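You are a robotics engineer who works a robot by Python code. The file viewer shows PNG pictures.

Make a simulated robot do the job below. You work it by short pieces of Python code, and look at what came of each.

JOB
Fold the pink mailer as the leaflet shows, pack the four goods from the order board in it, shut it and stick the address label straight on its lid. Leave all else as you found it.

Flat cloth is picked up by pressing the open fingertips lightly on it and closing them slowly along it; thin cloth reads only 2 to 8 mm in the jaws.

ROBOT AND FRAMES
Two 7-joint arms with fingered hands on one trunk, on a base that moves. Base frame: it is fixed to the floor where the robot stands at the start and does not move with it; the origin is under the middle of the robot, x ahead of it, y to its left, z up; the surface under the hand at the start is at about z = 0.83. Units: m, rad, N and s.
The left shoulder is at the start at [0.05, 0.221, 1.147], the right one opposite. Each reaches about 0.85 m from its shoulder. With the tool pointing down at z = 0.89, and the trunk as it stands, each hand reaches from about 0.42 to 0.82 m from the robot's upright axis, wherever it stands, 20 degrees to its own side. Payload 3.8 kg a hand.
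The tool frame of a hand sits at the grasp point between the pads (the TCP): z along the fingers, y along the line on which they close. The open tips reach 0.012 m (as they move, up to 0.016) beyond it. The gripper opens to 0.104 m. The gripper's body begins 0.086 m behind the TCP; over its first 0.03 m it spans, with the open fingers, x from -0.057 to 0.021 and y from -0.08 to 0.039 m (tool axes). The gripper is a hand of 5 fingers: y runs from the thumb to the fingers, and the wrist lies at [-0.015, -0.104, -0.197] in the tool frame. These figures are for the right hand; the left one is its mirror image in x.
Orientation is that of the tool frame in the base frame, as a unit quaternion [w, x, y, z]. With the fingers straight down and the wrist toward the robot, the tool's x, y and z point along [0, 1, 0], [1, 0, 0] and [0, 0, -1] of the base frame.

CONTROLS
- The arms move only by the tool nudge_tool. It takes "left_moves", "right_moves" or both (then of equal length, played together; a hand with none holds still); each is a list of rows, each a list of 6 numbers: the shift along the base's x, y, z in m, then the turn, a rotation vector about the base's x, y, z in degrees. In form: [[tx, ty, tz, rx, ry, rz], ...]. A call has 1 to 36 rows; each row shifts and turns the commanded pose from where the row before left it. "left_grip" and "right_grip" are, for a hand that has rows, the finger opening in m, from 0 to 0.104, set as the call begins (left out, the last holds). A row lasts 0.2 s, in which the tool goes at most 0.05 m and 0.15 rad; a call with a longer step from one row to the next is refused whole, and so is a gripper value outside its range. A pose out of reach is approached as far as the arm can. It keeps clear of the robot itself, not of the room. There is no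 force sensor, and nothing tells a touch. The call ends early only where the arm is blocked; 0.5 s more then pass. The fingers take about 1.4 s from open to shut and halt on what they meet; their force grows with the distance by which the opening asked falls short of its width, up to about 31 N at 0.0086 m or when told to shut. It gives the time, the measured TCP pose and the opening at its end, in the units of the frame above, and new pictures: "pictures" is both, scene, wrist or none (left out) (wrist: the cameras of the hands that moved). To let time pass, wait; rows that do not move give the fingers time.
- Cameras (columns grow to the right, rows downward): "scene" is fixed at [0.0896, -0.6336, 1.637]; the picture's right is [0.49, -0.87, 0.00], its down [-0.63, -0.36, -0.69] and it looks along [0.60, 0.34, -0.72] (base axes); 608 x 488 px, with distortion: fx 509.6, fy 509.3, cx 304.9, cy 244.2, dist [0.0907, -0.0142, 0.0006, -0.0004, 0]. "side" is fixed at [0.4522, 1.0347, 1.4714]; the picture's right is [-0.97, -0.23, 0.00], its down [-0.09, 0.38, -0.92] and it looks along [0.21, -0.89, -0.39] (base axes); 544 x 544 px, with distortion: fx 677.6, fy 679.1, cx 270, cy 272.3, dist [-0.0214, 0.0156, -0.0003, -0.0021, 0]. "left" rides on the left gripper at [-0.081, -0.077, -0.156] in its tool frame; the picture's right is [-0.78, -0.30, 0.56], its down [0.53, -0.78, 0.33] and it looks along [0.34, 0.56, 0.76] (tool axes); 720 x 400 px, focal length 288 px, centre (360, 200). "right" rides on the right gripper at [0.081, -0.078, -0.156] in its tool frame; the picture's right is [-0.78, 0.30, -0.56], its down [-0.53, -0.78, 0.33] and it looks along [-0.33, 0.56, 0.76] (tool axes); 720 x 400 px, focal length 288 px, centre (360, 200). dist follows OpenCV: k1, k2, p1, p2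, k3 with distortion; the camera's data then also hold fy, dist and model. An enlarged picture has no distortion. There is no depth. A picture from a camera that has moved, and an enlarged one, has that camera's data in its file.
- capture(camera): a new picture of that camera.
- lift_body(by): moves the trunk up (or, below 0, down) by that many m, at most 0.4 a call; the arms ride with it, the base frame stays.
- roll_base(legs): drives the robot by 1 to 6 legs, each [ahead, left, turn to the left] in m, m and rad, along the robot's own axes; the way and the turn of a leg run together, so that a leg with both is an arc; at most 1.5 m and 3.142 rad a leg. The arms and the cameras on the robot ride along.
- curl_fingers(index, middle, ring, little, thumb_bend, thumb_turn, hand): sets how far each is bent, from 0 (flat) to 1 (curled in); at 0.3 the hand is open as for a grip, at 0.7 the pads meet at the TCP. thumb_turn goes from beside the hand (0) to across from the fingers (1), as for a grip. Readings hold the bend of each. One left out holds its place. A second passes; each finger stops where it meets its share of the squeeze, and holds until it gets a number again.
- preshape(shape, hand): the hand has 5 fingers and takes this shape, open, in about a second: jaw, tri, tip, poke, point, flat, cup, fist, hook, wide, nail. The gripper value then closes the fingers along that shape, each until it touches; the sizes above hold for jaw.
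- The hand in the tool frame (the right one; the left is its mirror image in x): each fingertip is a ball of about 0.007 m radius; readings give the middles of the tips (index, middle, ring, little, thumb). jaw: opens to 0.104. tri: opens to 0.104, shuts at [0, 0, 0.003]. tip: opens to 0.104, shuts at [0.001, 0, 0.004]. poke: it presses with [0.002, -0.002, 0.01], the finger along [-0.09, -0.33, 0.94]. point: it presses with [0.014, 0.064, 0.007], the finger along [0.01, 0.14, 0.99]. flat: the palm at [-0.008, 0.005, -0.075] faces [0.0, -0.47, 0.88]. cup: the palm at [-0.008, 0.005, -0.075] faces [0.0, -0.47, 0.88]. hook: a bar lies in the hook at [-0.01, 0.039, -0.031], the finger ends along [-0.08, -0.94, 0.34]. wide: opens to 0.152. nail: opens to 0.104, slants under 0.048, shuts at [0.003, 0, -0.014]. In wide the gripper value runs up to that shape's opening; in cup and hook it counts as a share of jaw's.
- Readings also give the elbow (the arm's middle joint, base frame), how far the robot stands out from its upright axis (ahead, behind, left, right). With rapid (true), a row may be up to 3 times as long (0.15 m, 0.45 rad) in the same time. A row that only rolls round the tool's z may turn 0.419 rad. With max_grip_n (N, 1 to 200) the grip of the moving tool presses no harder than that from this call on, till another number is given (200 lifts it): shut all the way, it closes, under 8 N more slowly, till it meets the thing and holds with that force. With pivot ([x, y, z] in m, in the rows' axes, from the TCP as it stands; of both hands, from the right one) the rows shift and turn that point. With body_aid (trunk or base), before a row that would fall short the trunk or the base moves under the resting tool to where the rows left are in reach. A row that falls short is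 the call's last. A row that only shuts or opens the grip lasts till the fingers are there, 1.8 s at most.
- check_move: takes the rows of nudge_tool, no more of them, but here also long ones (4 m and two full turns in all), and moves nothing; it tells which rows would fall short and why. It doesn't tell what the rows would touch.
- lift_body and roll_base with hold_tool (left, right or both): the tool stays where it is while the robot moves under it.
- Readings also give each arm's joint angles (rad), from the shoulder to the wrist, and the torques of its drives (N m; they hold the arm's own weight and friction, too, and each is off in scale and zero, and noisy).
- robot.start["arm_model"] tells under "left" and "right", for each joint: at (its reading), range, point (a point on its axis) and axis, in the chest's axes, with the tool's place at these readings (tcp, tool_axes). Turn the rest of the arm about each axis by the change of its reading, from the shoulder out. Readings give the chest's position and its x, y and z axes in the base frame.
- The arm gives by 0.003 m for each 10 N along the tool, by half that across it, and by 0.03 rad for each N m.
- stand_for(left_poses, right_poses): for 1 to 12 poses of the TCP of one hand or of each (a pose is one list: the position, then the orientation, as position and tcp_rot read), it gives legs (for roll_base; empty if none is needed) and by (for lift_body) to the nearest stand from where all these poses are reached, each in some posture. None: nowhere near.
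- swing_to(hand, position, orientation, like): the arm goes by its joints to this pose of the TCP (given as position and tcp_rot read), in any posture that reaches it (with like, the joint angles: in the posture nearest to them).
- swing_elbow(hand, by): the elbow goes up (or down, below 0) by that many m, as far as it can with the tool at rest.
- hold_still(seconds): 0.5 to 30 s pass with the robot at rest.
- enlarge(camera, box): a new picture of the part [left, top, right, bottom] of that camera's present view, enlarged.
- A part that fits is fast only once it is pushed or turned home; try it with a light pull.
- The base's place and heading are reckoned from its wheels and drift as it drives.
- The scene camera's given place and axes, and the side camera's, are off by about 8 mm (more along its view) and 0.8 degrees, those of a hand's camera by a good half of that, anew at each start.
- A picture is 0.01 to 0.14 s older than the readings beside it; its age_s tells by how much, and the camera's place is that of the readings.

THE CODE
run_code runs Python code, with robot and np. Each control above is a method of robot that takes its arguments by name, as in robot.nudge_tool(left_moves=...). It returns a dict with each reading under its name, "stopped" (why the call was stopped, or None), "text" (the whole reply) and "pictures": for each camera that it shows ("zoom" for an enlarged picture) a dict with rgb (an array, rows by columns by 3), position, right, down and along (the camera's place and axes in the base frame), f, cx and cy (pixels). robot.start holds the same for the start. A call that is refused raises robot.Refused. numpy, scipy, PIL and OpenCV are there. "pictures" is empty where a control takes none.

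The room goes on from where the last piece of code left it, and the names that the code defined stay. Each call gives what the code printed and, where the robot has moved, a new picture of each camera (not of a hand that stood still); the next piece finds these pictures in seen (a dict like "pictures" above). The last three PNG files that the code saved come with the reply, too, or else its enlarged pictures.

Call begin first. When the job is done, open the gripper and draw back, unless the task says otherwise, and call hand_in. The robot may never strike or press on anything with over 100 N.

Request:
begin()

```text
The code runs in /workdir/runs/start0.
time: 0.0
left_position: [0.5662, -0.0051, 1.0372]
left_tcp_rot: [0.0, 0.707, 0.707, 0.0]
left_finger_gap: 0.1039
left_shape: jaw
left_bend: [0.3, 0.3, 0.3, 0.3, 0.3, 0.97]
left_fingertips: [[-0.0067, 0.0585, 0.0025], [0.0113, 0.0596, 0.0046], [0.0271, 0.0601, 0.0], [0.0432, 0.0566, -0.0186], [0.0001, -0.0595, 0.0017]]
left_joint angles: [1.148, -0.019, -0.609, 1.623, 0.201, -1.927, 0.654]
left_joint torques: [15.23, -2.32, 4.43, 4.3, -0.49, 0.67, 0.04]
left_elbow: [0.3089, 0.1995, 1.0119]
right_position: [0.3672, -0.344, 1.0938]
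right_tcp_rot: [0.0, 0.707, 0.707, 0.0]
right_finger_gap: 0.1035
right_shape: jaw
right_bend: [0.3, 0.3, 0.3, 0.3, 0.3, 0.97]
right_fingertips: [[0.0056, 0.0579, 0.003], [-0.0111, 0.0589, 0.0041], [-0.0277, 0.0586, 0.0], [-0.0425, 0.0578, -0.0191], [0.0, -0.0586, 0.002]]
right_joint angles: [0.956, 2.204, -0.461, 2.367, 1.894, -0.977, 0.492]
right_joint torques: [2.77, 4.52, 7.07, -4.29, -0.27, 0.68, 0.01]
right_elbow: [-0.0494, -0.4648, 1.2767]
trunk travel left (down, up): [-0.225, 0.231]
robot x, y, heading: [0.0004, 0.0009, 0.003]
stands out: [0.642, 0.316, 0.295, 0.542]
chest position: [0.0105, -0.0004, 1.153]
chest axes: [[0.99, 0.0, -0.141], [0.0, 1.0, 0.0001], [0.141, -0.0001, 0.99]]
at 0 s; pictures: scene, right, left, side
```

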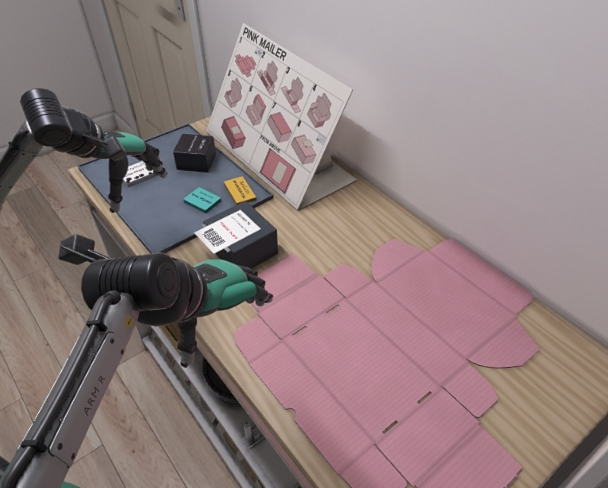

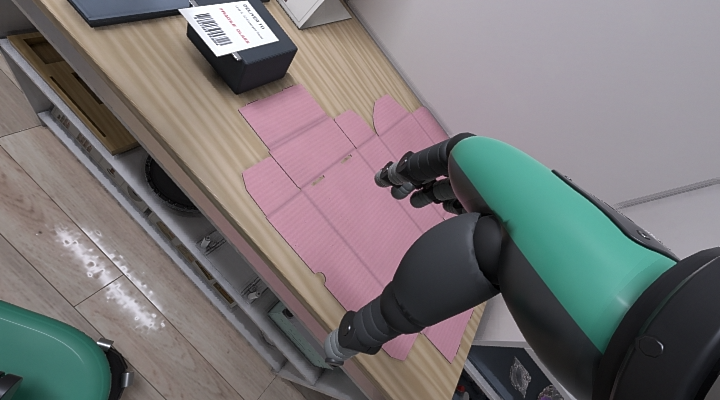

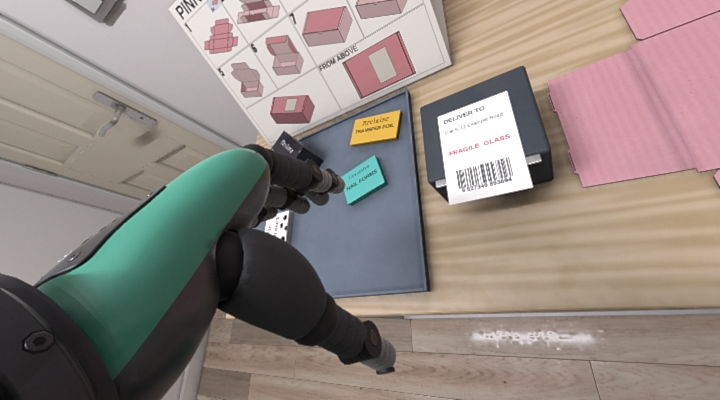

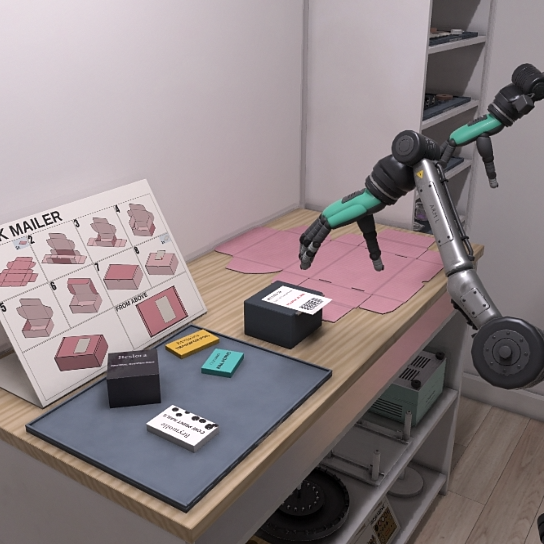

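```python
from PIL import Image
import os, json
print(robot.start.keys())
print(robot.start['arm_model'])
r=robot.enlarge(camera='scene',box=[200,15,360,215])
print(r['pictures']['zoom']['rgb'].shape)
Image.fromarray(r['pictures']['zoom']['rgb']).save('a.png')
r=robot.enlarge(camera='side',box=[0,170,220,410])
Image.fromarray(r['pictures']['zoom']['rgb']).save('b.png')
r=robot.enlarge(camera='scene',box=[220,225,560,488])
Image.fromarray(r['pictures']['zoom']['rgb']).save('c.png')
print({k:v for k,v in r['pictures']['zoom'].items() if k!='rgb'})
print({k:v for k,v in robot.start['pictures']['scene'].items() if k!='rgb'})
```

```text
dict_keys(['stopped', 'text', 'time', 'left_position', 'left_tcp_rot', 'left_finger_gap', 'left_shape', 'left_bend', 'left_fingertips', 'left_joint angles', 'left_joint torques', 'left_elbow', 'right_position', 'right_tcp_rot', 'right_finger_gap', 'right_shape', 'right_bend', 'right_fingertips', 'right_joint angles', 'right_joint torques', 'right_elbow', 'trunk travel left (down, up)', 'robot x, y, heading', 'stands out', 'chest position', 'chest axes', 'pictures', 'arm_model'])
{'left': {'at': [1.14773, -0.0185, -0.60982, 1.62333, 0.20124, -1.92667, 0.65467], 'range': [[-1.15192, 2.96706], [-0.40143, 2.56563], [-2.56563, 2.56563], [0.03491, 2.51327], [-2.86234, 2.86234], [-2.00713, 2.00713], [-3.00197, 3.00197]], 'point': [[0.0397, 0.1522, 0.0002], [0.0397, 0.2212, 0.0002], [0.1196, 0.2196, -0.0357], [0.3157, 0.1989, -0.0974], [0.3723, 0.1376, -0.0273], [0.4344, 0.0103, 0.145], [0.4734, 0.0103, 0.1062]], 'axis': [[0.0, -1.0, 0.0001], [0.4104, 0.0001, 0.9119], [-0.9118, 0.0185, 0.4103], [-0.2488, -0.8197, -0.5159], [-0.2785, 0.5707, -0.7725], [-0.4291, -0.7935, -0.4316], [-0.7084, -0.0007, 0.7058]], 'slides': [False, False, False, False, False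, False, False], 'tcp': [0.5657, -0.0046, -0.0355], 'tool_axes': [[-0.0008, 1.0, 0.0002], [0.99, 0.0008, 0.141], [0.141, 0.0003, -0.99]]}, 'right': {'at': [0.95592, 2.204, -0.46094, 2.36614, 1.89386, -0.97791, 0.49166], 'range': [[-1.15192, 2.96706], [-0.40143, 2.56563], [-2.56563, 2.56563], [0.03491, 2.51327], [-2.86234, 2.86234], [-2.00713, 2.00713], [-3.00197, 3.00197]], 'point': [[0.0397, -0.152, 0.0002], [0.0397, -0.221, 0.0003], [-0.0026, -0.2916, 0.0302], [-0.0775, -0.4641, 0.1155], [0.0253, -0.4453, 0.1466], [0.2287, -0.358, 0.1742], [0.2676, -0.358, 0.1354]], 'axis': [[0.0, -1.0, 0.0001], [-0.5767, -0.0001, -0.817], [-0.4835, -0.806, 0.3414], [-0.3333, 0.5301, 0.7797], [0.9119, 0.3914, 0.1237], [0.333, -0.8816, 0.3345], [0.7085, -0.0001, -0.7057]], 'slides': [False, False, False, False, False, False, False], 'tcp': [0.3599, -0.3431, -0.0064], 'tool_axes': [[0.0002, 1.0, 0.0], [0.99, -0.0002, 0.1411], [0.1411, -0.0001, -0.99]]}}
(486, 608, 3)
{'position': array([ 0.0896, -0.6336,  1.637 ]), 'right': array([ 0.4945, -0.8692,  0.    ]), 'down': array([-0.6299, -0.3584, -0.689 ]), 'along': array([ 0.5989,  0.3407, -0.7248]), 'f': 926.0, 'cx': 153.7, 'cy': 48.1, 'age_s': 0.048}
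{'position': array([ 0.0896, -0.6336,  1.637 ]), 'right': array([ 0.4945, -0.8692,  0.    ]), 'down': array([-0.6299, -0.3584, -0.689 ]), 'along': array([ 0.5989,  0.3407, -0.7248]), 'f': 509.6, 'cx': 304.9, 'cy': 244.2, 'fy': 509.3, 'dist': array([ 0.0907, -0.0142,  0.0006, -0.0004,  0.    ]), 'model': 'radial', 'age_s': 0.048}
at 0 s; pictures: a.png, b.png, c.png
```

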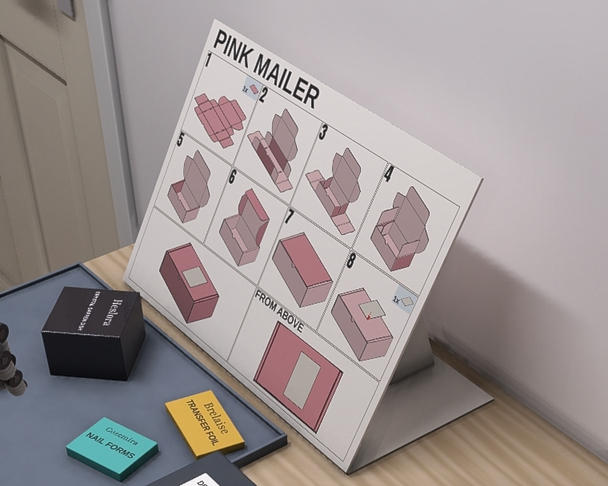

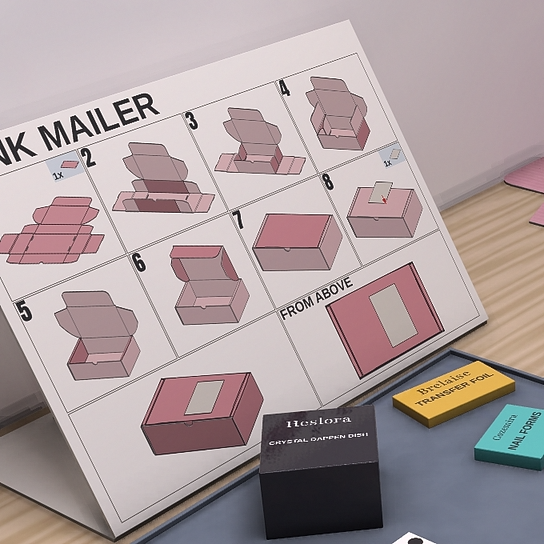

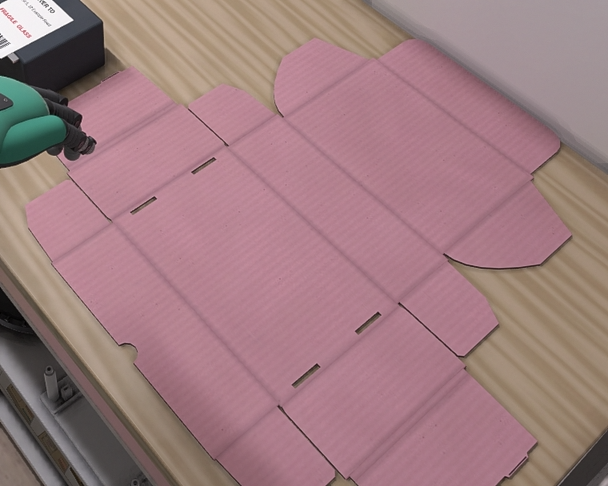

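```python
def zoom(cam,box,name=None):
    r=robot.enlarge(camera=cam,box=box)
    p=r['pictures']['zoom']
    if name: Image.fromarray(p['rgb']).save(name)
    return p
zoom('side',[0,210,95,305],'a.png')
zoom('side',[75,185,170,280],'b.png')
zoom('side',[0,260,110,370],'c.png')
```

```text
at 0 s; pictures: a.png, b.png, c.png
```

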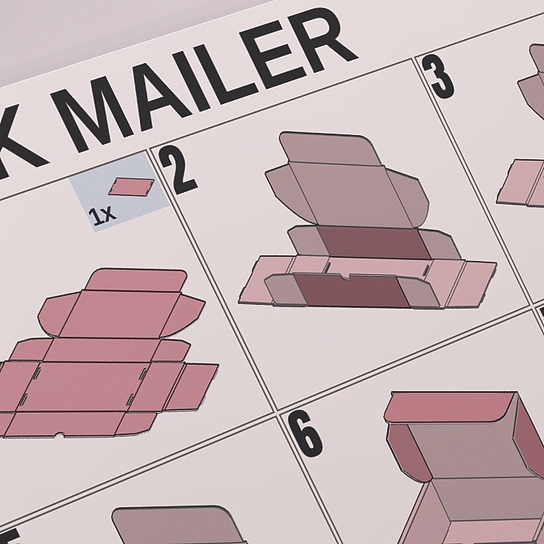

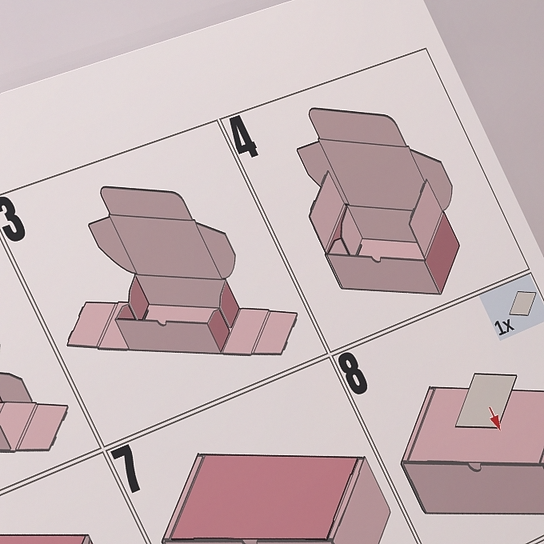

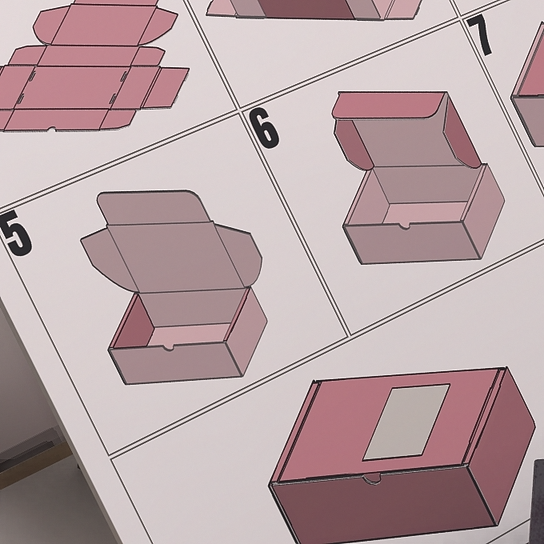

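```python
zoom('side',[95,225,205,335],'a.png')
zoom('scene',[225,35,305,115],'b.png')
zoom('scene',[260,75,345,165],'c.png')
```

```text
at 0 s; pictures: a.png, b.png, c.png
```

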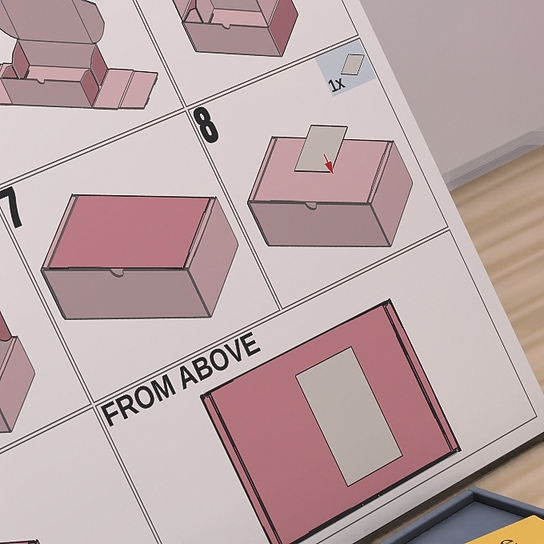

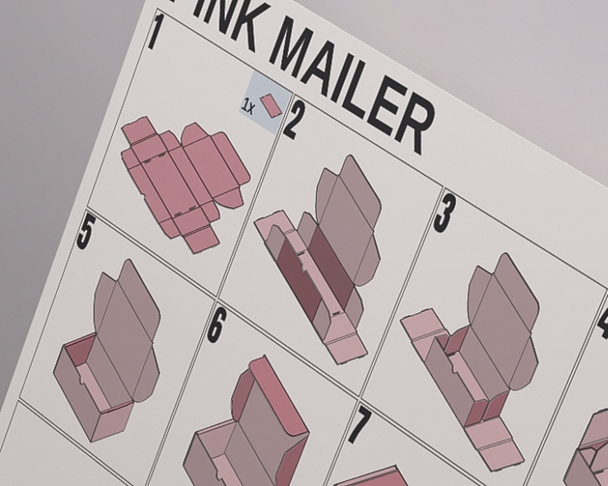

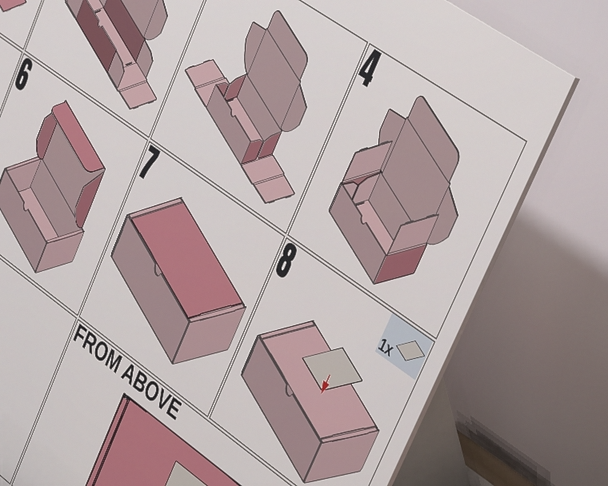

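```python
import cv2, time
from scipy.spatial.transform import Rotation as Rot
np.set_printoptions(precision=4,suppress=True,linewidth=160)
def camK(p):
    K=np.array([[p['f'],0,p['cx']],[0,p.get('fy',p['f']),p['cy']],[0,0,1.]])
    d=np.array(p.get('dist',np.zeros(5)),float)
    R=np.array([p['right'],p['down'],p['along']],float)
    U,_,Vt=np.linalg.svd(R);R=U@Vt
    return K,d,R,np.array(p['position'],float)
def proj(p,X):
    K,d,R,c=camK(p)
    X=np.asarray(X,float); sh=X.shape[:-1]
    Y=(X.reshape(-1,3)-c)@R.T
    x=Y[:,0]/Y[:,2];y=Y[:,1]/Y[:,2]
    r2=x*x+y*y
    rad=1+d[0]*r2+d[1]*r2**2+d[4]*r2**3
    xd=x*rad+2*d[2]*x*y+d[3]*(r2+2*x*x); yd=y*rad+d[2]*(r2+2*y*y)+2*d[3]*x*y
    uv=np.stack([K[0,0]*xd+K[0,2],K[1,1]*yd+K[1,2]],1)
    uv[(Y[:,2]<=0.01)]=-1e4
    if np.any(d): uv[r2>2.0]=-1e4
    return uv.reshape(sh+(2,))
def ray(p,uv):
    K,d,R,c=camK(p)
    n=cv2.undistortPoints(np.array([[uv]],float),K,d)[0,0]
    v=R.T@np.array([n[0],n[1],1]); return c,v/np.linalg.norm(v)
def onz(p,uv,z):
    c,v=ray(p,uv); return c+v*(z-c[2])/v[2]
def onplane(p,uv,p0,n):
    c,v=ray(p,uv); return c+v*np.dot(np.array(p0)-c,n)/np.dot(v,n)
def tri(obs):
    A=np.zeros((3,3));b=np.zeros(3);rs=[]
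    for p,uv in obs:
        c,v=ray(p,uv);M=np.eye(3)-np.outer(v,v);A+=M;b+=M@c;rs.append((c,M))
    X=np.linalg.solve(A,b)
    return X,[round(float(np.linalg.norm(M@(X-c))),4) for c,M in rs]
def ortho(p,x0,x1,y0,y1,z,s=1000,grid=0.05):
    # picture: up = +x, left = +y
    xs=np.arange(x1,x0,-1/s);ys=np.arange(y1,y0,-1/s)
    X,Y=np.meshgrid(xs,ys,indexing='ij')
    uv=proj(p,np.stack([X,Y,np.full_like(X,z)],-1)).astype(np.float32)
    im=cv2.remap(np.ascontiguousarray(p['rgb']),uv[...,0],uv[...,1],cv2.INTER_CUBIC)
    if grid:
        for x in np.arange(np.ceil(x0/grid)*grid,x1,grid):
            r=int(round((x1-x)*s));cv2.line(im,(0,r),(12,r),(255,255,0),1);cv2.putText(im,'%.2f'%x,(14,r+4),0,0.35,(255,255,0),1)
            for y in np.arange(np.ceil(y0/grid)*grid,y1,grid):
                c=int(round((y1-y)*s));cv2.drawMarker(im,(c,r),(0,255,255),cv2.MARKER_CROSS,5,1)
        for y in np.arange(np.ceil(y0/grid)*grid,y1,grid):
            c=int(round((y1-y)*s));cv2.putText(im,'%.2f'%y,(c-15,12),0,0.35,(255,255,0),1)
    return im
def save(im,n): Image.fromarray(im).save(n)
S0=robot.start['pictures']
save(ortho(S0['scene'],0.35,1.05,-0.75,0.45,0.83),'a.png')
save(ortho(S0['side'],0.35,1.05,-0.75,0.45,0.83),'b.png')
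im=ortho(S0['right'],0.35,1.05,-0.75,0.45,0.83);im2=ortho(S0['left'],0.35,1.05,-0.75,0.45,0.83)
save(np.vstack([im,im2]),'c.png')
```

```text
at 0 s; pictures: a.png, b.png, c.png
```

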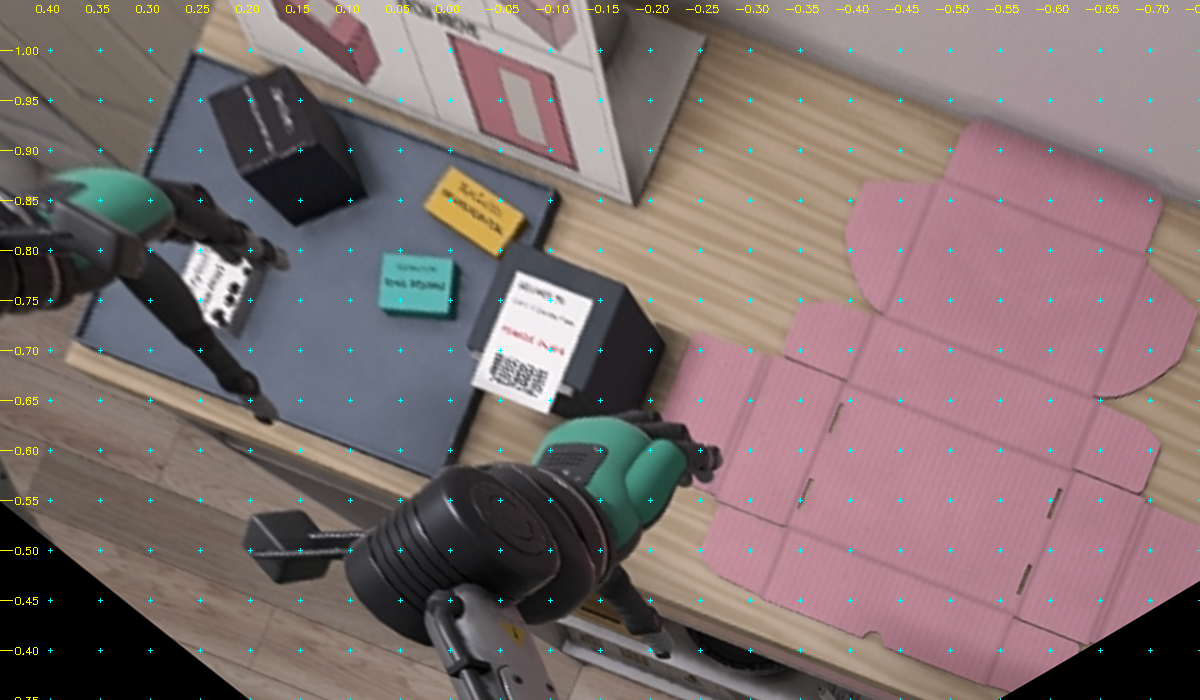

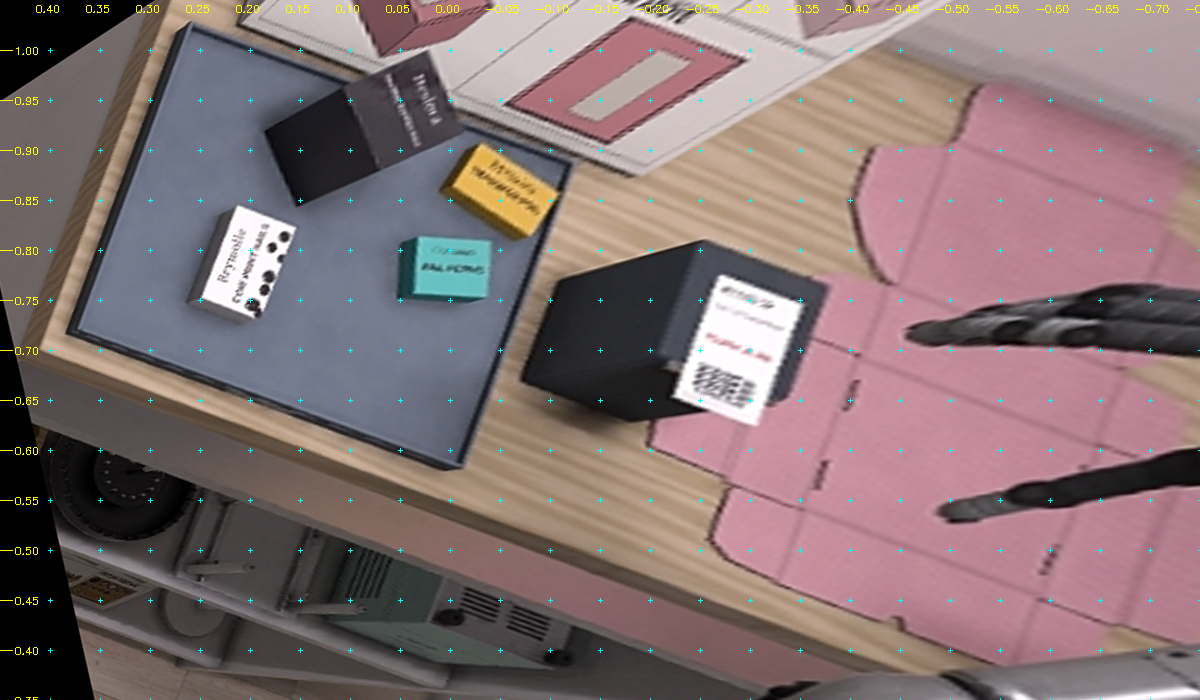

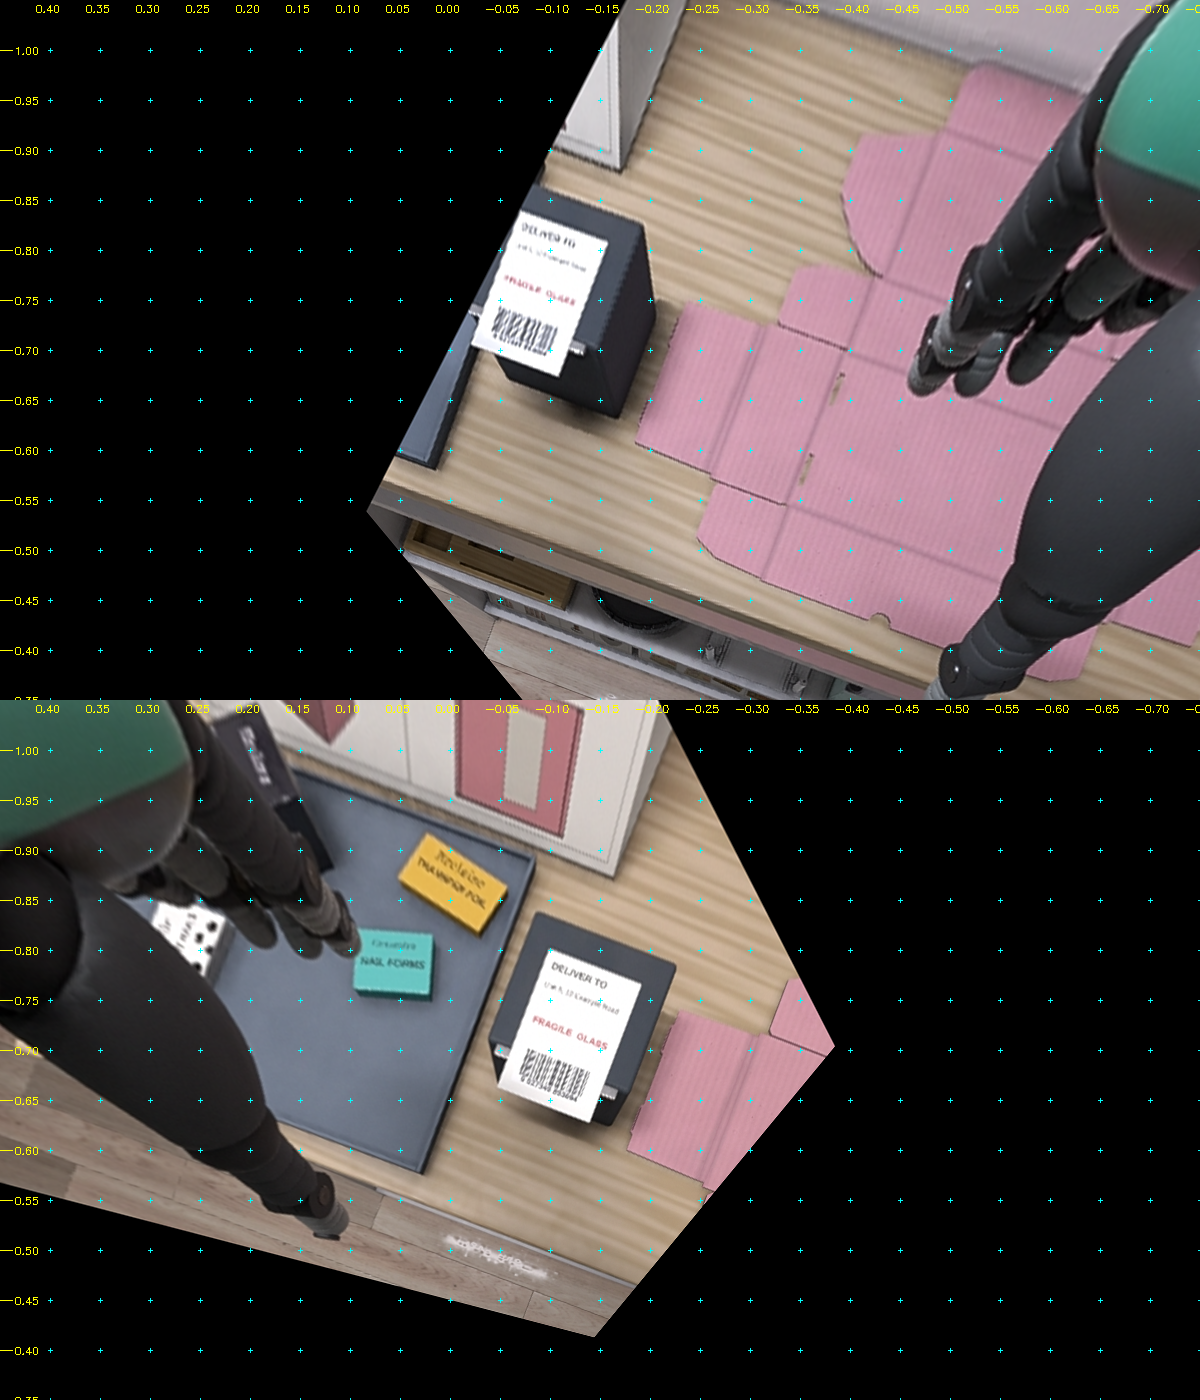

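```python
zoom('side',[200,200,480,340],'a.png')
zoom('right',[220,70,500,260],'b.png')
zoom('side',[290,0,544,544],'c.png')
th=np.radians(-20)
Rw=Rot.from_euler('z',th).as_matrix()
for cam,uv,z in [('side',(484,247),0.83),('side',(303,208),0.83),('side',(190,530),0.83),('scene',(607,385),0.83),('scene',(66,172),0.83),('right',(478,310),0.83),('side',(544,440),0),('side',(470,405),0),('side',(447,490),0)]:
    print(cam,uv,Rw.T@onz(S0[cam],uv,z))
```

```text
side (484, 247) [ 0.5052 -0.5725  0.83  ]
side (303, 208) [ 1.0738 -0.5978  0.83  ]
side (190, 530) [0.5178 0.6278 0.83  ]
scene (607, 385) [ 0.9738 -0.5594  0.83  ]
scene (66, 172) [0.5081 0.5891 0.83  ]
right (478, 310) [ 0.7768 -0.5765  0.83  ]
side (544, 440) [ 0.3234 -1.0216  0.    ]
side (470, 405) [ 0.6106 -1.0907  0.    ]
side (447, 490) [ 0.5227 -0.5914  0.    ]
at 0 s; pictures: a.png, b.png, c.png
```

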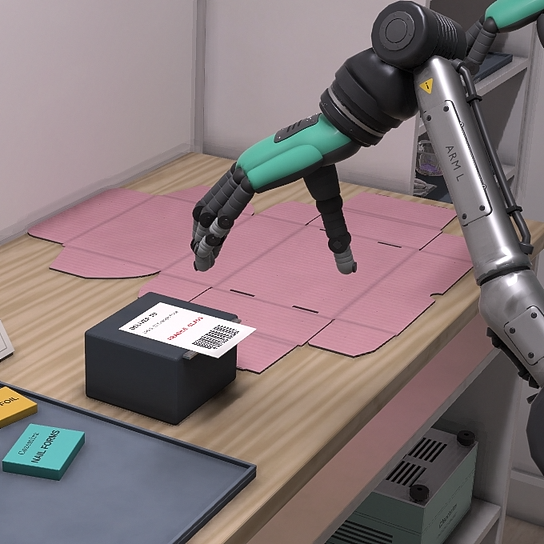

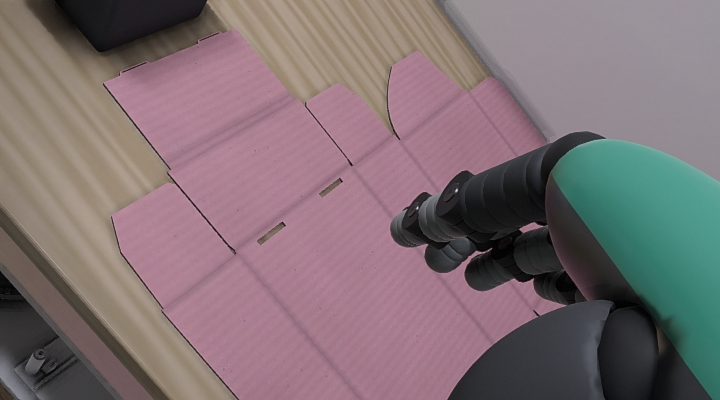

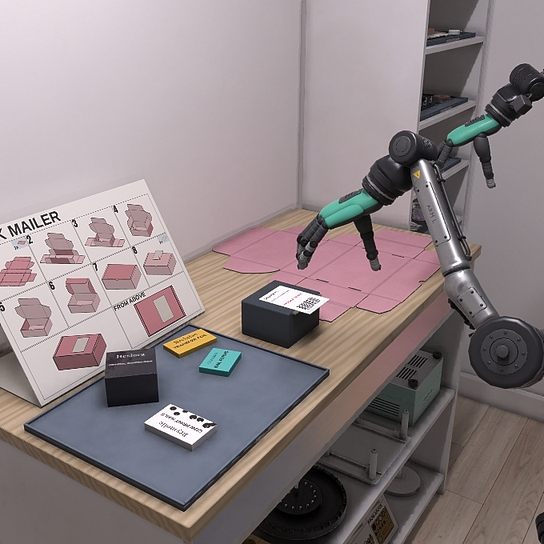

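```python
for uv,z in [((130,380),0.05),((100,350),0.15),((80,328),0.2)]:
    print(onz(S0['right'],uv,z))
r=robot.roll_base(legs=[[0,0,-0.352],[0.08,-0.26,0]])
print(r['text'])
```

```text
[ 0.1501 -0.3036  0.05  ]
[ 0.2022 -0.1949  0.15  ]
[ 0.2351 -0.1299  0.2   ]
time: 3.4
left_position: [0.517, -0.4702, 1.0378]
left_tcp_rot: [0.0, 0.82, 0.572, 0.001]
left_finger_gap: 0.1039
left_shape: jaw
left_bend: [0.3, 0.3, 0.3, 0.3, 0.3, 0.97]
left_fingertips: [[-0.0067, 0.0585, 0.0025], [0.0113, 0.0596, 0.0046], [0.0271, 0.0601, 0.0], [0.0432, 0.0566, -0.0186], [0.0001, -0.0595, 0.0017]]
left_joint angles: [1.148, -0.019, -0.609, 1.623, 0.201, -1.927, 0.654]
left_joint torques: [15.55, -1.79, 4.31, 4.07, -0.5, 0.57, 0.1]
left_elbow: [0.3452, -0.1914, 1.0116]
right_position: [0.2113, -0.721, 1.0941]
right_tcp_rot: [-0.001, 0.82, 0.572, 0.001]
right_finger_gap: 0.1035
right_shape: jaw
right_bend: [0.3, 0.3, 0.3, 0.3, 0.3, 0.97]
right_fingertips: [[0.0056, 0.0579, 0.003], [-0.0111, 0.0589, 0.0041], [-0.0277, 0.0586, 0.0], [-0.0425, 0.0578, -0.0191], [0.0, -0.0586, 0.002]]
right_joint angles: [0.956, 2.204, -0.461, 2.367, 1.894, -0.977, 0.492]
right_joint torques: [3.05, 4.86, 7.02, -4.3, -0.19, 0.72, 0.02]
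right_elbow: [-0.2199, -0.691, 1.2761]
trunk travel left (down, up): [-0.225, 0.231]
robot x, y, heading: [-0.014, -0.2683, -0.35]
stands out: [0.642, 0.349, 0.327, 0.543]
chest position: [-0.0029, -0.2749, 1.1528]
chest axes: [[0.9292, -0.3415, -0.1412], [0.3451, 0.9386, 0.0011], [0.1322, -0.0497, 0.99]]
at 3 s; pictures: scene, right, left, side
```

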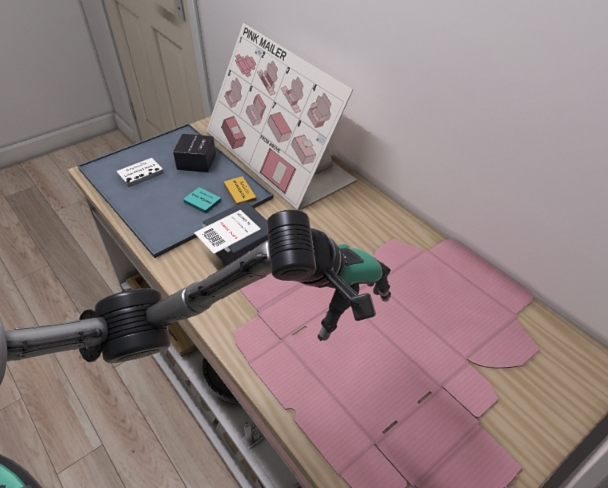

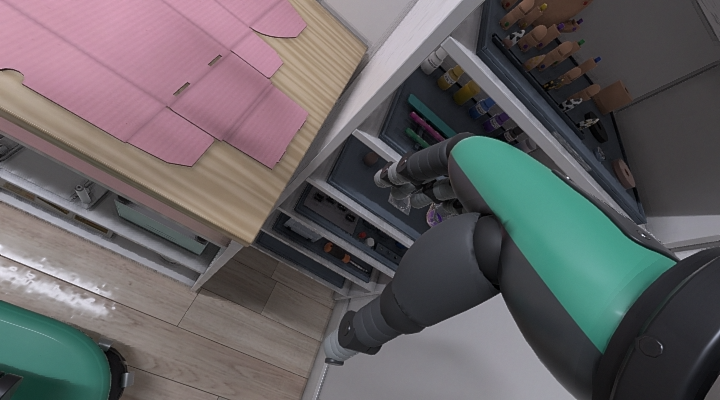

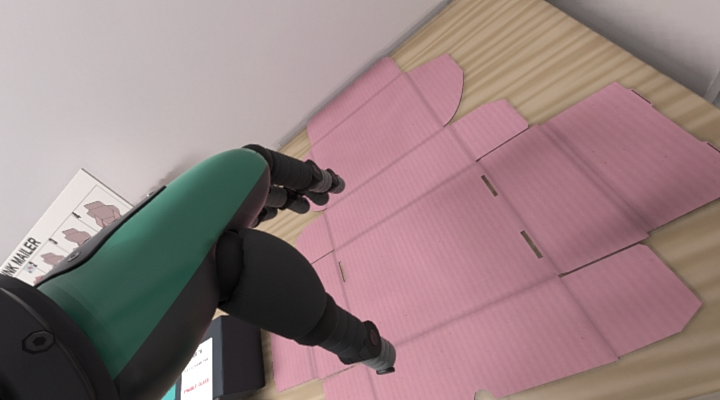

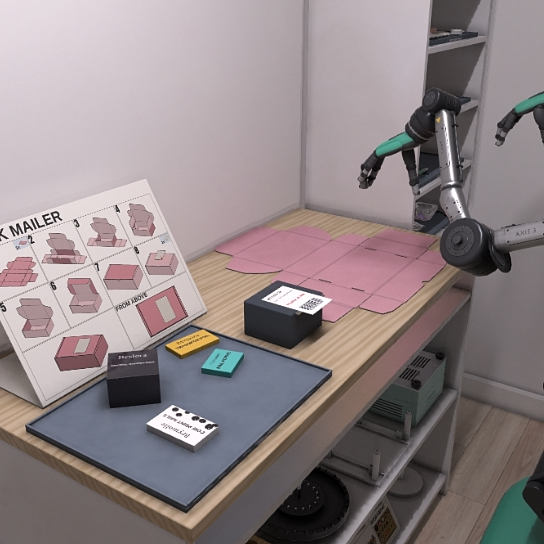

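```python
lib = r'''
import numpy as np, cv2
from scipy.spatial.transform import Rotation as Rot
from scipy.optimize import least_squares
TH=np.radians(-20); Rw=Rot.from_euler('z',TH).as_matrix()   # work -> base
def q2R(q): return Rot.from_quat([q[1],q[2],q[3],q[0]]).as_matrix()
def R2q(R):
    q=Rot.from_matrix(R).as_quat(); return [float(q[3]),float(q[0]),float(q[1]),float(q[2])]
def rx(a): return Rot.from_euler('x',a,degrees=True).as_matrix()
def ry(a): return Rot.from_euler('y',a,degrees=True).as_matrix()
def rz(a): return Rot.from_euler('z',a,degrees=True).as_matrix()
DOWN=np.array([[0,1,0],[1,0,0],[0,0,-1.]])
def ori(yaw=0,pitch=0,roll=0):
    # yaw: tool y heading (deg, + left); pitch: + tips the fingers forward/up; roll about heading
    return rz(yaw)@rx(roll)@ry(-pitch)@DOWN
ST={'r':None}; CMD={}
def upd(r):
    ST['r']=r
    if r.get('stopped'): print('STOPPED:',r['stopped'])
    return r
def pose(h,r=None):
    r=r or ST['r']; return Rw.T@np.array(r[h+'_position']), Rw.T@q2R(r[h+'_tcp_rot'])
def tips(h,r=None):
    r=r or ST['r']; p,R=pose(h,r); return p+np.array(r[h+'_fingertips'])@R.T
def sync(*hs):
    for h in hs or ('left','right'): CMD[h]=pose(h)
def st():
    r=ST['r']
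    for h in ('left','right'):
        p,R=pose(h); e=p-CMD[h][0]; er=np.degrees(Rot.from_matrix(R@CMD[h][1].T).as_rotvec())
        print(h,'p',p.round(4),'err',(e*1000).round(1),er.round(1),'gap',r[h+'_finger_gap'],'q',r[h+'_joint angles'],'elb',(Rw.T@r[h+'_elbow']).round(2))
    print('t',r['time'],'chest',(Rw.T@r['chest position']).round(3),'base',r['robot x, y, heading'])
def interp(a,b,n):
    rv=Rot.from_matrix(b[1]@a[1].T).as_rotvec()
    return [(a[0]+(np.array(b[0])-a[0])*k/n, Rot.from_rotvec(rv*k/n).as_matrix()@a[1]) for k in range(1,n+1)]
def nsteps(a,b,step,ang):
    return max(1,int(np.ceil(np.linalg.norm(np.array(b[0])-a[0])/step-1e-6)),int(np.ceil(Rot.from_matrix(b[1]@a[1].T).magnitude()/ang-1e-6)))
def torows(a,ps):
    rows=[]
    for b in ps:
        rows.append([float(x) for x in list(Rw@(np.array(b[0])-a[0]))+list(Rw@np.degrees(Rot.from_matrix(b[1]@a[1].T).as_rotvec()))]); a=(np.array(b[0]),b[1])
    return rows
def expand(left,right,step,ang):
    W={}
    for h,w in (('left',left),('right',right)):
        if w is None: continue
        if isinstance(w,tuple): w=[w]
        cur=CMD[h]; o=[]
        for p,R in w:
            cur=(np.array(p,float) if p is not None else cur[0], R if R is not None else cur[1]); o.append(cur)
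        W[h]=o
    N=max(len(w) for w in W.values())
    for h in W: W[h]+= [W[h][-1]]*(N-len(W[h]))
    P={h:[] for h in W}; cur={h:CMD[h] for h in W}
    for i in range(N):
        n=max(nsteps(cur[h],W[h][i],step,ang) for h in W)
        for h in W: P[h]+=interp(cur[h],W[h][i],n); cur[h]=W[h][i]
    return P
def check(left=None,right=None,step=0.1,ang=0.3):
    P=expand(left,right,step,ang)
    r=robot.check_move(**{h+'_moves':torows(CMD[h],P[h]) for h in P}); print(r['text']); return r
def move(left=None,right=None,step=0.03,ang=0.12,lg=None,rg=None,**kw):
    P=expand(left,right,step,ang); n=len(next(iter(P.values())))
    for i in range(0,n,36):
        a={h+'_moves':torows(CMD[h],P[h][i:i+36]) for h in P}
        if lg is not None: a['left_grip']=lg
        if rg is not None: a['right_grip']=rg
        r=upd(robot.nudge_tool(**a,**kw))
        for h in P: CMD[h]=P[h][i:i+36][-1]
        bad=[h for h in P if np.linalg.norm(pose(h)[0]-CMD[h][0])>0.008 or Rot.from_matrix(pose(h)[1]@CMD[h][1].T).magnitude()>0.08]
        if r.get('stopped') or bad:
            print('short',bad,[ (pose(h)[0]-CMD[h][0]).round(4) for h in P]); print('\n'.join(l for l in r['text'].split('\n') if not l.startswith(('left_','right_','chest','stands','robot x','trunk tr'))))
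            sync(*P.keys()); return False
    return True
def rel(h,d,R=None): return (CMD[h][0]+np.array(d,float), CMD[h][1] if R is None else R@CMD[h][1])
def swing(h,p,R,like=None):
    k={} if like is None else {'like':[float(x) for x in like]}
    r=upd(robot.swing_to(hand=h,position=[float(x) for x in Rw@np.array(p)],orientation=R2q(Rw@R),**k)); CMD[h]=(np.array(p,float),R)
    if np.linalg.norm(pose(h)[0]-CMD[h][0])>0.004: print('swing off',pose(h)[0]-CMD[h][0]); sync(h)
    return r
def shape(h,s): return upd(robot.preshape(shape=s,hand=h))
def curl(h,**k): return upd(robot.curl_fingers(hand=h,**k))
AM=robot.start['arm_model']
def fk_chest(h,q):
    m=AM[h]; R=np.eye(3); t=np.zeros(3); pts=[]; axs=[]
    for i in range(7):
        a=np.array(m['axis'][i]); a=a/np.linalg.norm(a); p=np.array(m['point'][i])
        pts.append(R@p+t); axs.append(R@a)
        Ri=Rot.from_rotvec(a*(q[i]-m['at'][i])).as_matrix()
        t=R@(p-Ri@p)+t; R=R@Ri
    return R@np.array(m['tcp'])+t, R@np.array(m['tool_axes']).T, np.array(pts), np.array(axs)
def chest(r=None):
    r=r or ST['r']; return Rw.T@np.array(r['chest position']), Rw.T@np.array(r['chest axes']).T
def fk(h,q,ch=None):
    c,C=ch or chest(); p,R,pts,axs=fk_chest(h,q); return c+C@p, C@R, c+pts@C.T, axs@C.T
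def ik(h,p,R,q0,ch=None,w=0.002):
    rg=np.array(AM[h]['range']); lo=rg[:,0]+0.03; hi=rg[:,1]-0.03
    q0=np.clip(q0,lo+1e-3,hi-1e-3)
    def f(q):
        a,B,_,_=fk(h,q,ch); return np.r_[a-p,0.2*Rot.from_matrix(B@R.T).as_rotvec(),w*(q-q0)]
    s=least_squares(f,q0,bounds=(lo,hi),max_nfev=60)
    return s.x,float(np.linalg.norm(s.fun[:6]))
'''
open('lib.py','w').write(lib); exec(lib)
upd(r); sync(); st()
for h in ('left','right'):
    p,R,pts,axs=fk(h,r[h+'_joint angles']); print(p,pose(h)[0]); print(R.round(3)); print(pts)
```

```text
left p [ 0.6466 -0.265   1.0378] err [0. 0. 0.] [0. 0. 0.] gap 0.1039 q [1.148, -0.019, -0.609, 1.623, 0.201, -1.927, 0.654] elb [ 0.39 -0.06  1.01]
right p [ 0.4452 -0.6052  1.0941] err [0. 0. 0.] [0. 0. 0.] gap 0.1035 q [0.956, 2.204, -0.461, 2.367, 1.894, -0.977, 0.492] elb [ 0.03 -0.72  1.28]
t 3.4 chest [ 0.091 -0.259  1.153] base [-0.014, -0.2683, -0.35]
[ 0.6463 -0.2656  1.038 ] [ 0.6466 -0.265   1.0378]
[[ 0.003  1.    -0.   ]
 [ 1.    -0.003  0.001]
 [ 0.001 -0.    -1.   ]]
[[ 0.1311 -0.1072  1.1476]
 [ 0.1313 -0.0382  1.1476]
 [ 0.2054 -0.0401  1.1008]
 [ 0.3908 -0.0614  1.0121]
 [ 0.4565 -0.1229  1.0735]
 [ 0.5419 -0.2505  1.2353]
 [ 0.575  -0.2506  1.1913]]
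[ 0.4455 -0.6031  1.0952] [ 0.4452 -0.6052  1.0941]
[[ 0.003  1.     0.   ]
 [ 1.    -0.003  0.001]
 [ 0.002  0.    -1.   ]]
[[ 0.1301 -0.4114  1.1472]
 [ 0.1299 -0.4804  1.1472]
 [ 0.092  -0.551   1.1827]
 [ 0.0294 -0.7234  1.2776]
 [ 0.1356 -0.7048  1.2938]
 [ 0.3411 -0.6181  1.2924]
 [ 0.3741 -0.6181  1.2485]]
at 3 s; pictures: none, as the robot has not moved
```

```python
def postures(h,p,R,n=40,ch=None,seed=0,show=True):
    rg=np.array(AM[h]['range']); rs=np.random.RandomState(seed); out=[]
    for i in range(n):
        q,e=ik(h,np.array(p,float),R,rs.uniform(rg[:,0],rg[:,1]),ch,w=0.0005)
        if e<0.002:
            m=np.min(np.minimum(q-rg[:,0],rg[:,1]-q)); el=fk(h,q,ch)[2][3]; out.append((m,q,el))
    out.sort(key=lambda o:-o[0])
    if show:
        for m,q,el in out[:show if show is not True else 6]: print(h,round(m,2),q.round(2),'elbow',el.round(2))
    return out
for h,p,R in [('left',(0.65,-0.10,0.95),ori(-30)),('left',(0.7,-0.2,0.86),ori(-60)),('right',(0.65,-0.42,0.95),ori(30)),('right',(0.7,-0.33,0.86),ori(60)),('right',(0.7,-0.33,0.86),ori(0))]:
    print(p); postures(h,p,R,n=30)
```

```text
(0.65, -0.1, 0.95)
left 0.73 [ 1.6   0.96 -1.43  1.79  1.31 -1.01  0.35] elbow [0.32 0.18 1.13]
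left 0.73 [ 1.25  0.88 -0.99  1.79  1.16 -1.2   0.28] elbow [0.32 0.17 1.07]
left 0.73 [ 1.16  0.84 -0.87  1.79  1.11 -1.26  0.25] elbow [0.32 0.16 1.05]
left 0.62 [ 1.    0.72 -0.65  1.79  0.99 -1.39  0.17] elbow [0.32 0.14 1.01]
left 0.58 [ 0.96  0.68 -0.58  1.79  0.95 -1.43  0.14] elbow [0.32 0.13 1.  ]
left 0.53 [ 0.92  0.63 -0.52  1.79  0.9  -1.47  0.11] elbow [0.32 0.12 0.99]
(0.7, -0.2, 0.86)
left 0.91 [ 1.34  0.51 -1.23  1.23  1.48 -1.   -0.46] elbow [0.39 0.08 1.06]
left 0.9 [ 1.31  0.5  -1.18  1.23  1.45 -1.03 -0.46] elbow [0.38 0.08 1.05]
left 0.86 [ 1.62  0.53 -1.7   1.23  1.85 -0.78 -0.48] elbow [0.4  0.08 1.12]
left 0.76 [ 1.08  0.36 -0.76  1.23  1.13 -1.25 -0.53] elbow [0.37 0.04 1.  ]
left 0.69 [ 1.03  0.29 -0.63  1.23  1.02 -1.31 -0.57] elbow [0.37 0.03 0.99]
left 0.66 [ 1.    0.26 -0.57  1.23  0.98 -1.34 -0.59] elbow [0.37 0.02 0.98]
(0.65, -0.42, 0.95)
right 0.73 [ 1.61  0.96 -1.44  1.78  1.32 -1.01  0.34] elbow [ 0.32 -0.7   1.13]
right 0.73 [ 1.25  0.88 -0.99  1.78  1.16 -1.21  0.27] elbow [ 0.32 -0.69  1.07]
right 0.73 [ 1.16  0.83 -0.87  1.78  1.1  -1.27  0.24] elbow [ 0.32 -0.68  1.05]
right 0.57 [ 0.96  0.67 -0.58  1.78  0.95 -1.43  0.13] elbow [ 0.32 -0.65  1.  ]
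right 0.56 [ 0.95  0.65 -0.55  1.78  0.93 -1.45  0.12] elbow [ 0.32 -0.64  1.  ]
right 0.53 [ 0.92  0.62 -0.52  1.78  0.9  -1.48  0.1 ] elbow [ 0.32 -0.64  0.99]
(0.7, -0.33, 0.86)
right 0.9 [ 1.27  0.5  -1.12  1.23  1.42 -1.06 -0.49] elbow [ 0.38 -0.6   1.04]
right 0.84 [ 1.64  0.55 -1.72  1.23  1.88 -0.78 -0.52] elbow [ 0.39 -0.61  1.12]
right 0.72 [ 1.05  0.34 -0.69  1.23  1.09 -1.28 -0.57] elbow [ 0.37 -0.56  0.99]
right 0.69 [ 1.02  0.3  -0.62  1.23  1.03 -1.32 -0.59] elbow [ 0.36 -0.55  0.99]
right 0.66 [ 1.    0.27 -0.56  1.23  0.99 -1.35 -0.61] elbow [ 0.36 -0.54  0.98]
right 0.4 [ 1.69  0.54 -1.81  1.23 -1.18  0.74  2.6 ] elbow [ 0.39 -0.61  1.13]
(0.7, -0.33, 0.86)
right 0.79 [ 1.39  0.51 -1.4   1.51  0.74 -1.22  1.07] elbow [ 0.39 -0.6   1.07]
right 0.68 [ 1.19  0.45 -1.12  1.51  0.57 -1.32  0.93] elbow [ 0.37 -0.58  1.02]
right 0.67 [ 1.76  0.49 -1.9   1.51 -2.15  0.99 -1.86] elbow [ 0.4  -0.59  1.15]
right 0.63 [ 1.64  0.51 -1.73  1.51 -2.24  1.08 -1.93] elbow [ 0.4  -0.6   1.12]
right 0.62 [ 1.06  0.38 -0.93  1.51  0.45 -1.38  0.82] elbow [ 0.36 -0.57  0.99]
right 0.57 [ 0.94  0.28 -0.74  1.51  0.31 -1.43  0.69] elbow [ 0.35 -0.54  0.96]
at 3 s; pictures: none, as the robot has not moved
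```

```python
def wpic(p,h=None,r=None):
    q=dict(p)
    for k in ('position','right','down','along'): q[k]=Rw.T@np.array(p[k])
    return q
RAW=[]
def snap(cam,box=None):
    r=robot.capture(camera=cam) if box is None else robot.enlarge(camera=cam,box=box)
    p=wpic(r['pictures'][cam if box is None else 'zoom']); p['cam']=cam
    if cam in('left','right'): p['tool']=pose(cam)
    return p
swing('left',(0.60,-0.10,1.04),ori(-30),like=[1.3,0.9,-1.1,1.8,1.2,-1.15,0.3]); st()
swing('right',(0.56,-0.42,1.04),ori(30),like=[1.3,0.9,-1.1,1.8,1.2,-1.15,0.3]); st()
for c in ('left','right'): RAW.append(snap(c))
print(robot.capture(camera='left').keys())
```

```text
left p [ 0.5996 -0.0994  1.0394] err [-0.4  0.6 -0.6] [-0.1 -0.1 -0.1] gap 0.1039 q [1.485, 1.0, -1.042, 1.957, 1.337, -1.328, 0.389] elb [0.31 0.19 1.12]
right p [ 0.4451 -0.6023  1.0954] err [-0.   3.   1.3] [-0.2 -0.  -0. ] gap 0.1035 q [0.953, 2.203, -0.464, 2.367, 1.89, -0.976, 0.492] elb [ 0.03 -0.72  1.28]
t 5.8 chest [ 0.091 -0.258  1.153] base [-0.014, -0.2679, -0.35]
left p [ 0.5996 -0.0992  1.0391] err [-0.4  0.8 -0.9] [-0.1 -0.1 -0.1] gap 0.1039 q [1.489, 1.0, -1.038, 1.957, 1.339, -1.333, 0.389] elb [0.31 0.2  1.12]
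right p [ 0.56   -0.4194  1.0385] err [ 0.   0.6 -1.5] [ 0.3  0.  -0. ] gap 0.1035 q [1.314, 1.033, -0.836, 2.107, 1.311, -1.419, 0.436] elb [ 0.29 -0.72  1.1 ]
t 8.6 chest [ 0.092 -0.258  1.151] base [-0.014, -0.2679, -0.35]
dict_keys(['stopped', 'text', 'taken', 'pictures'])
at 9 s; pictures: scene, right, left, side
```

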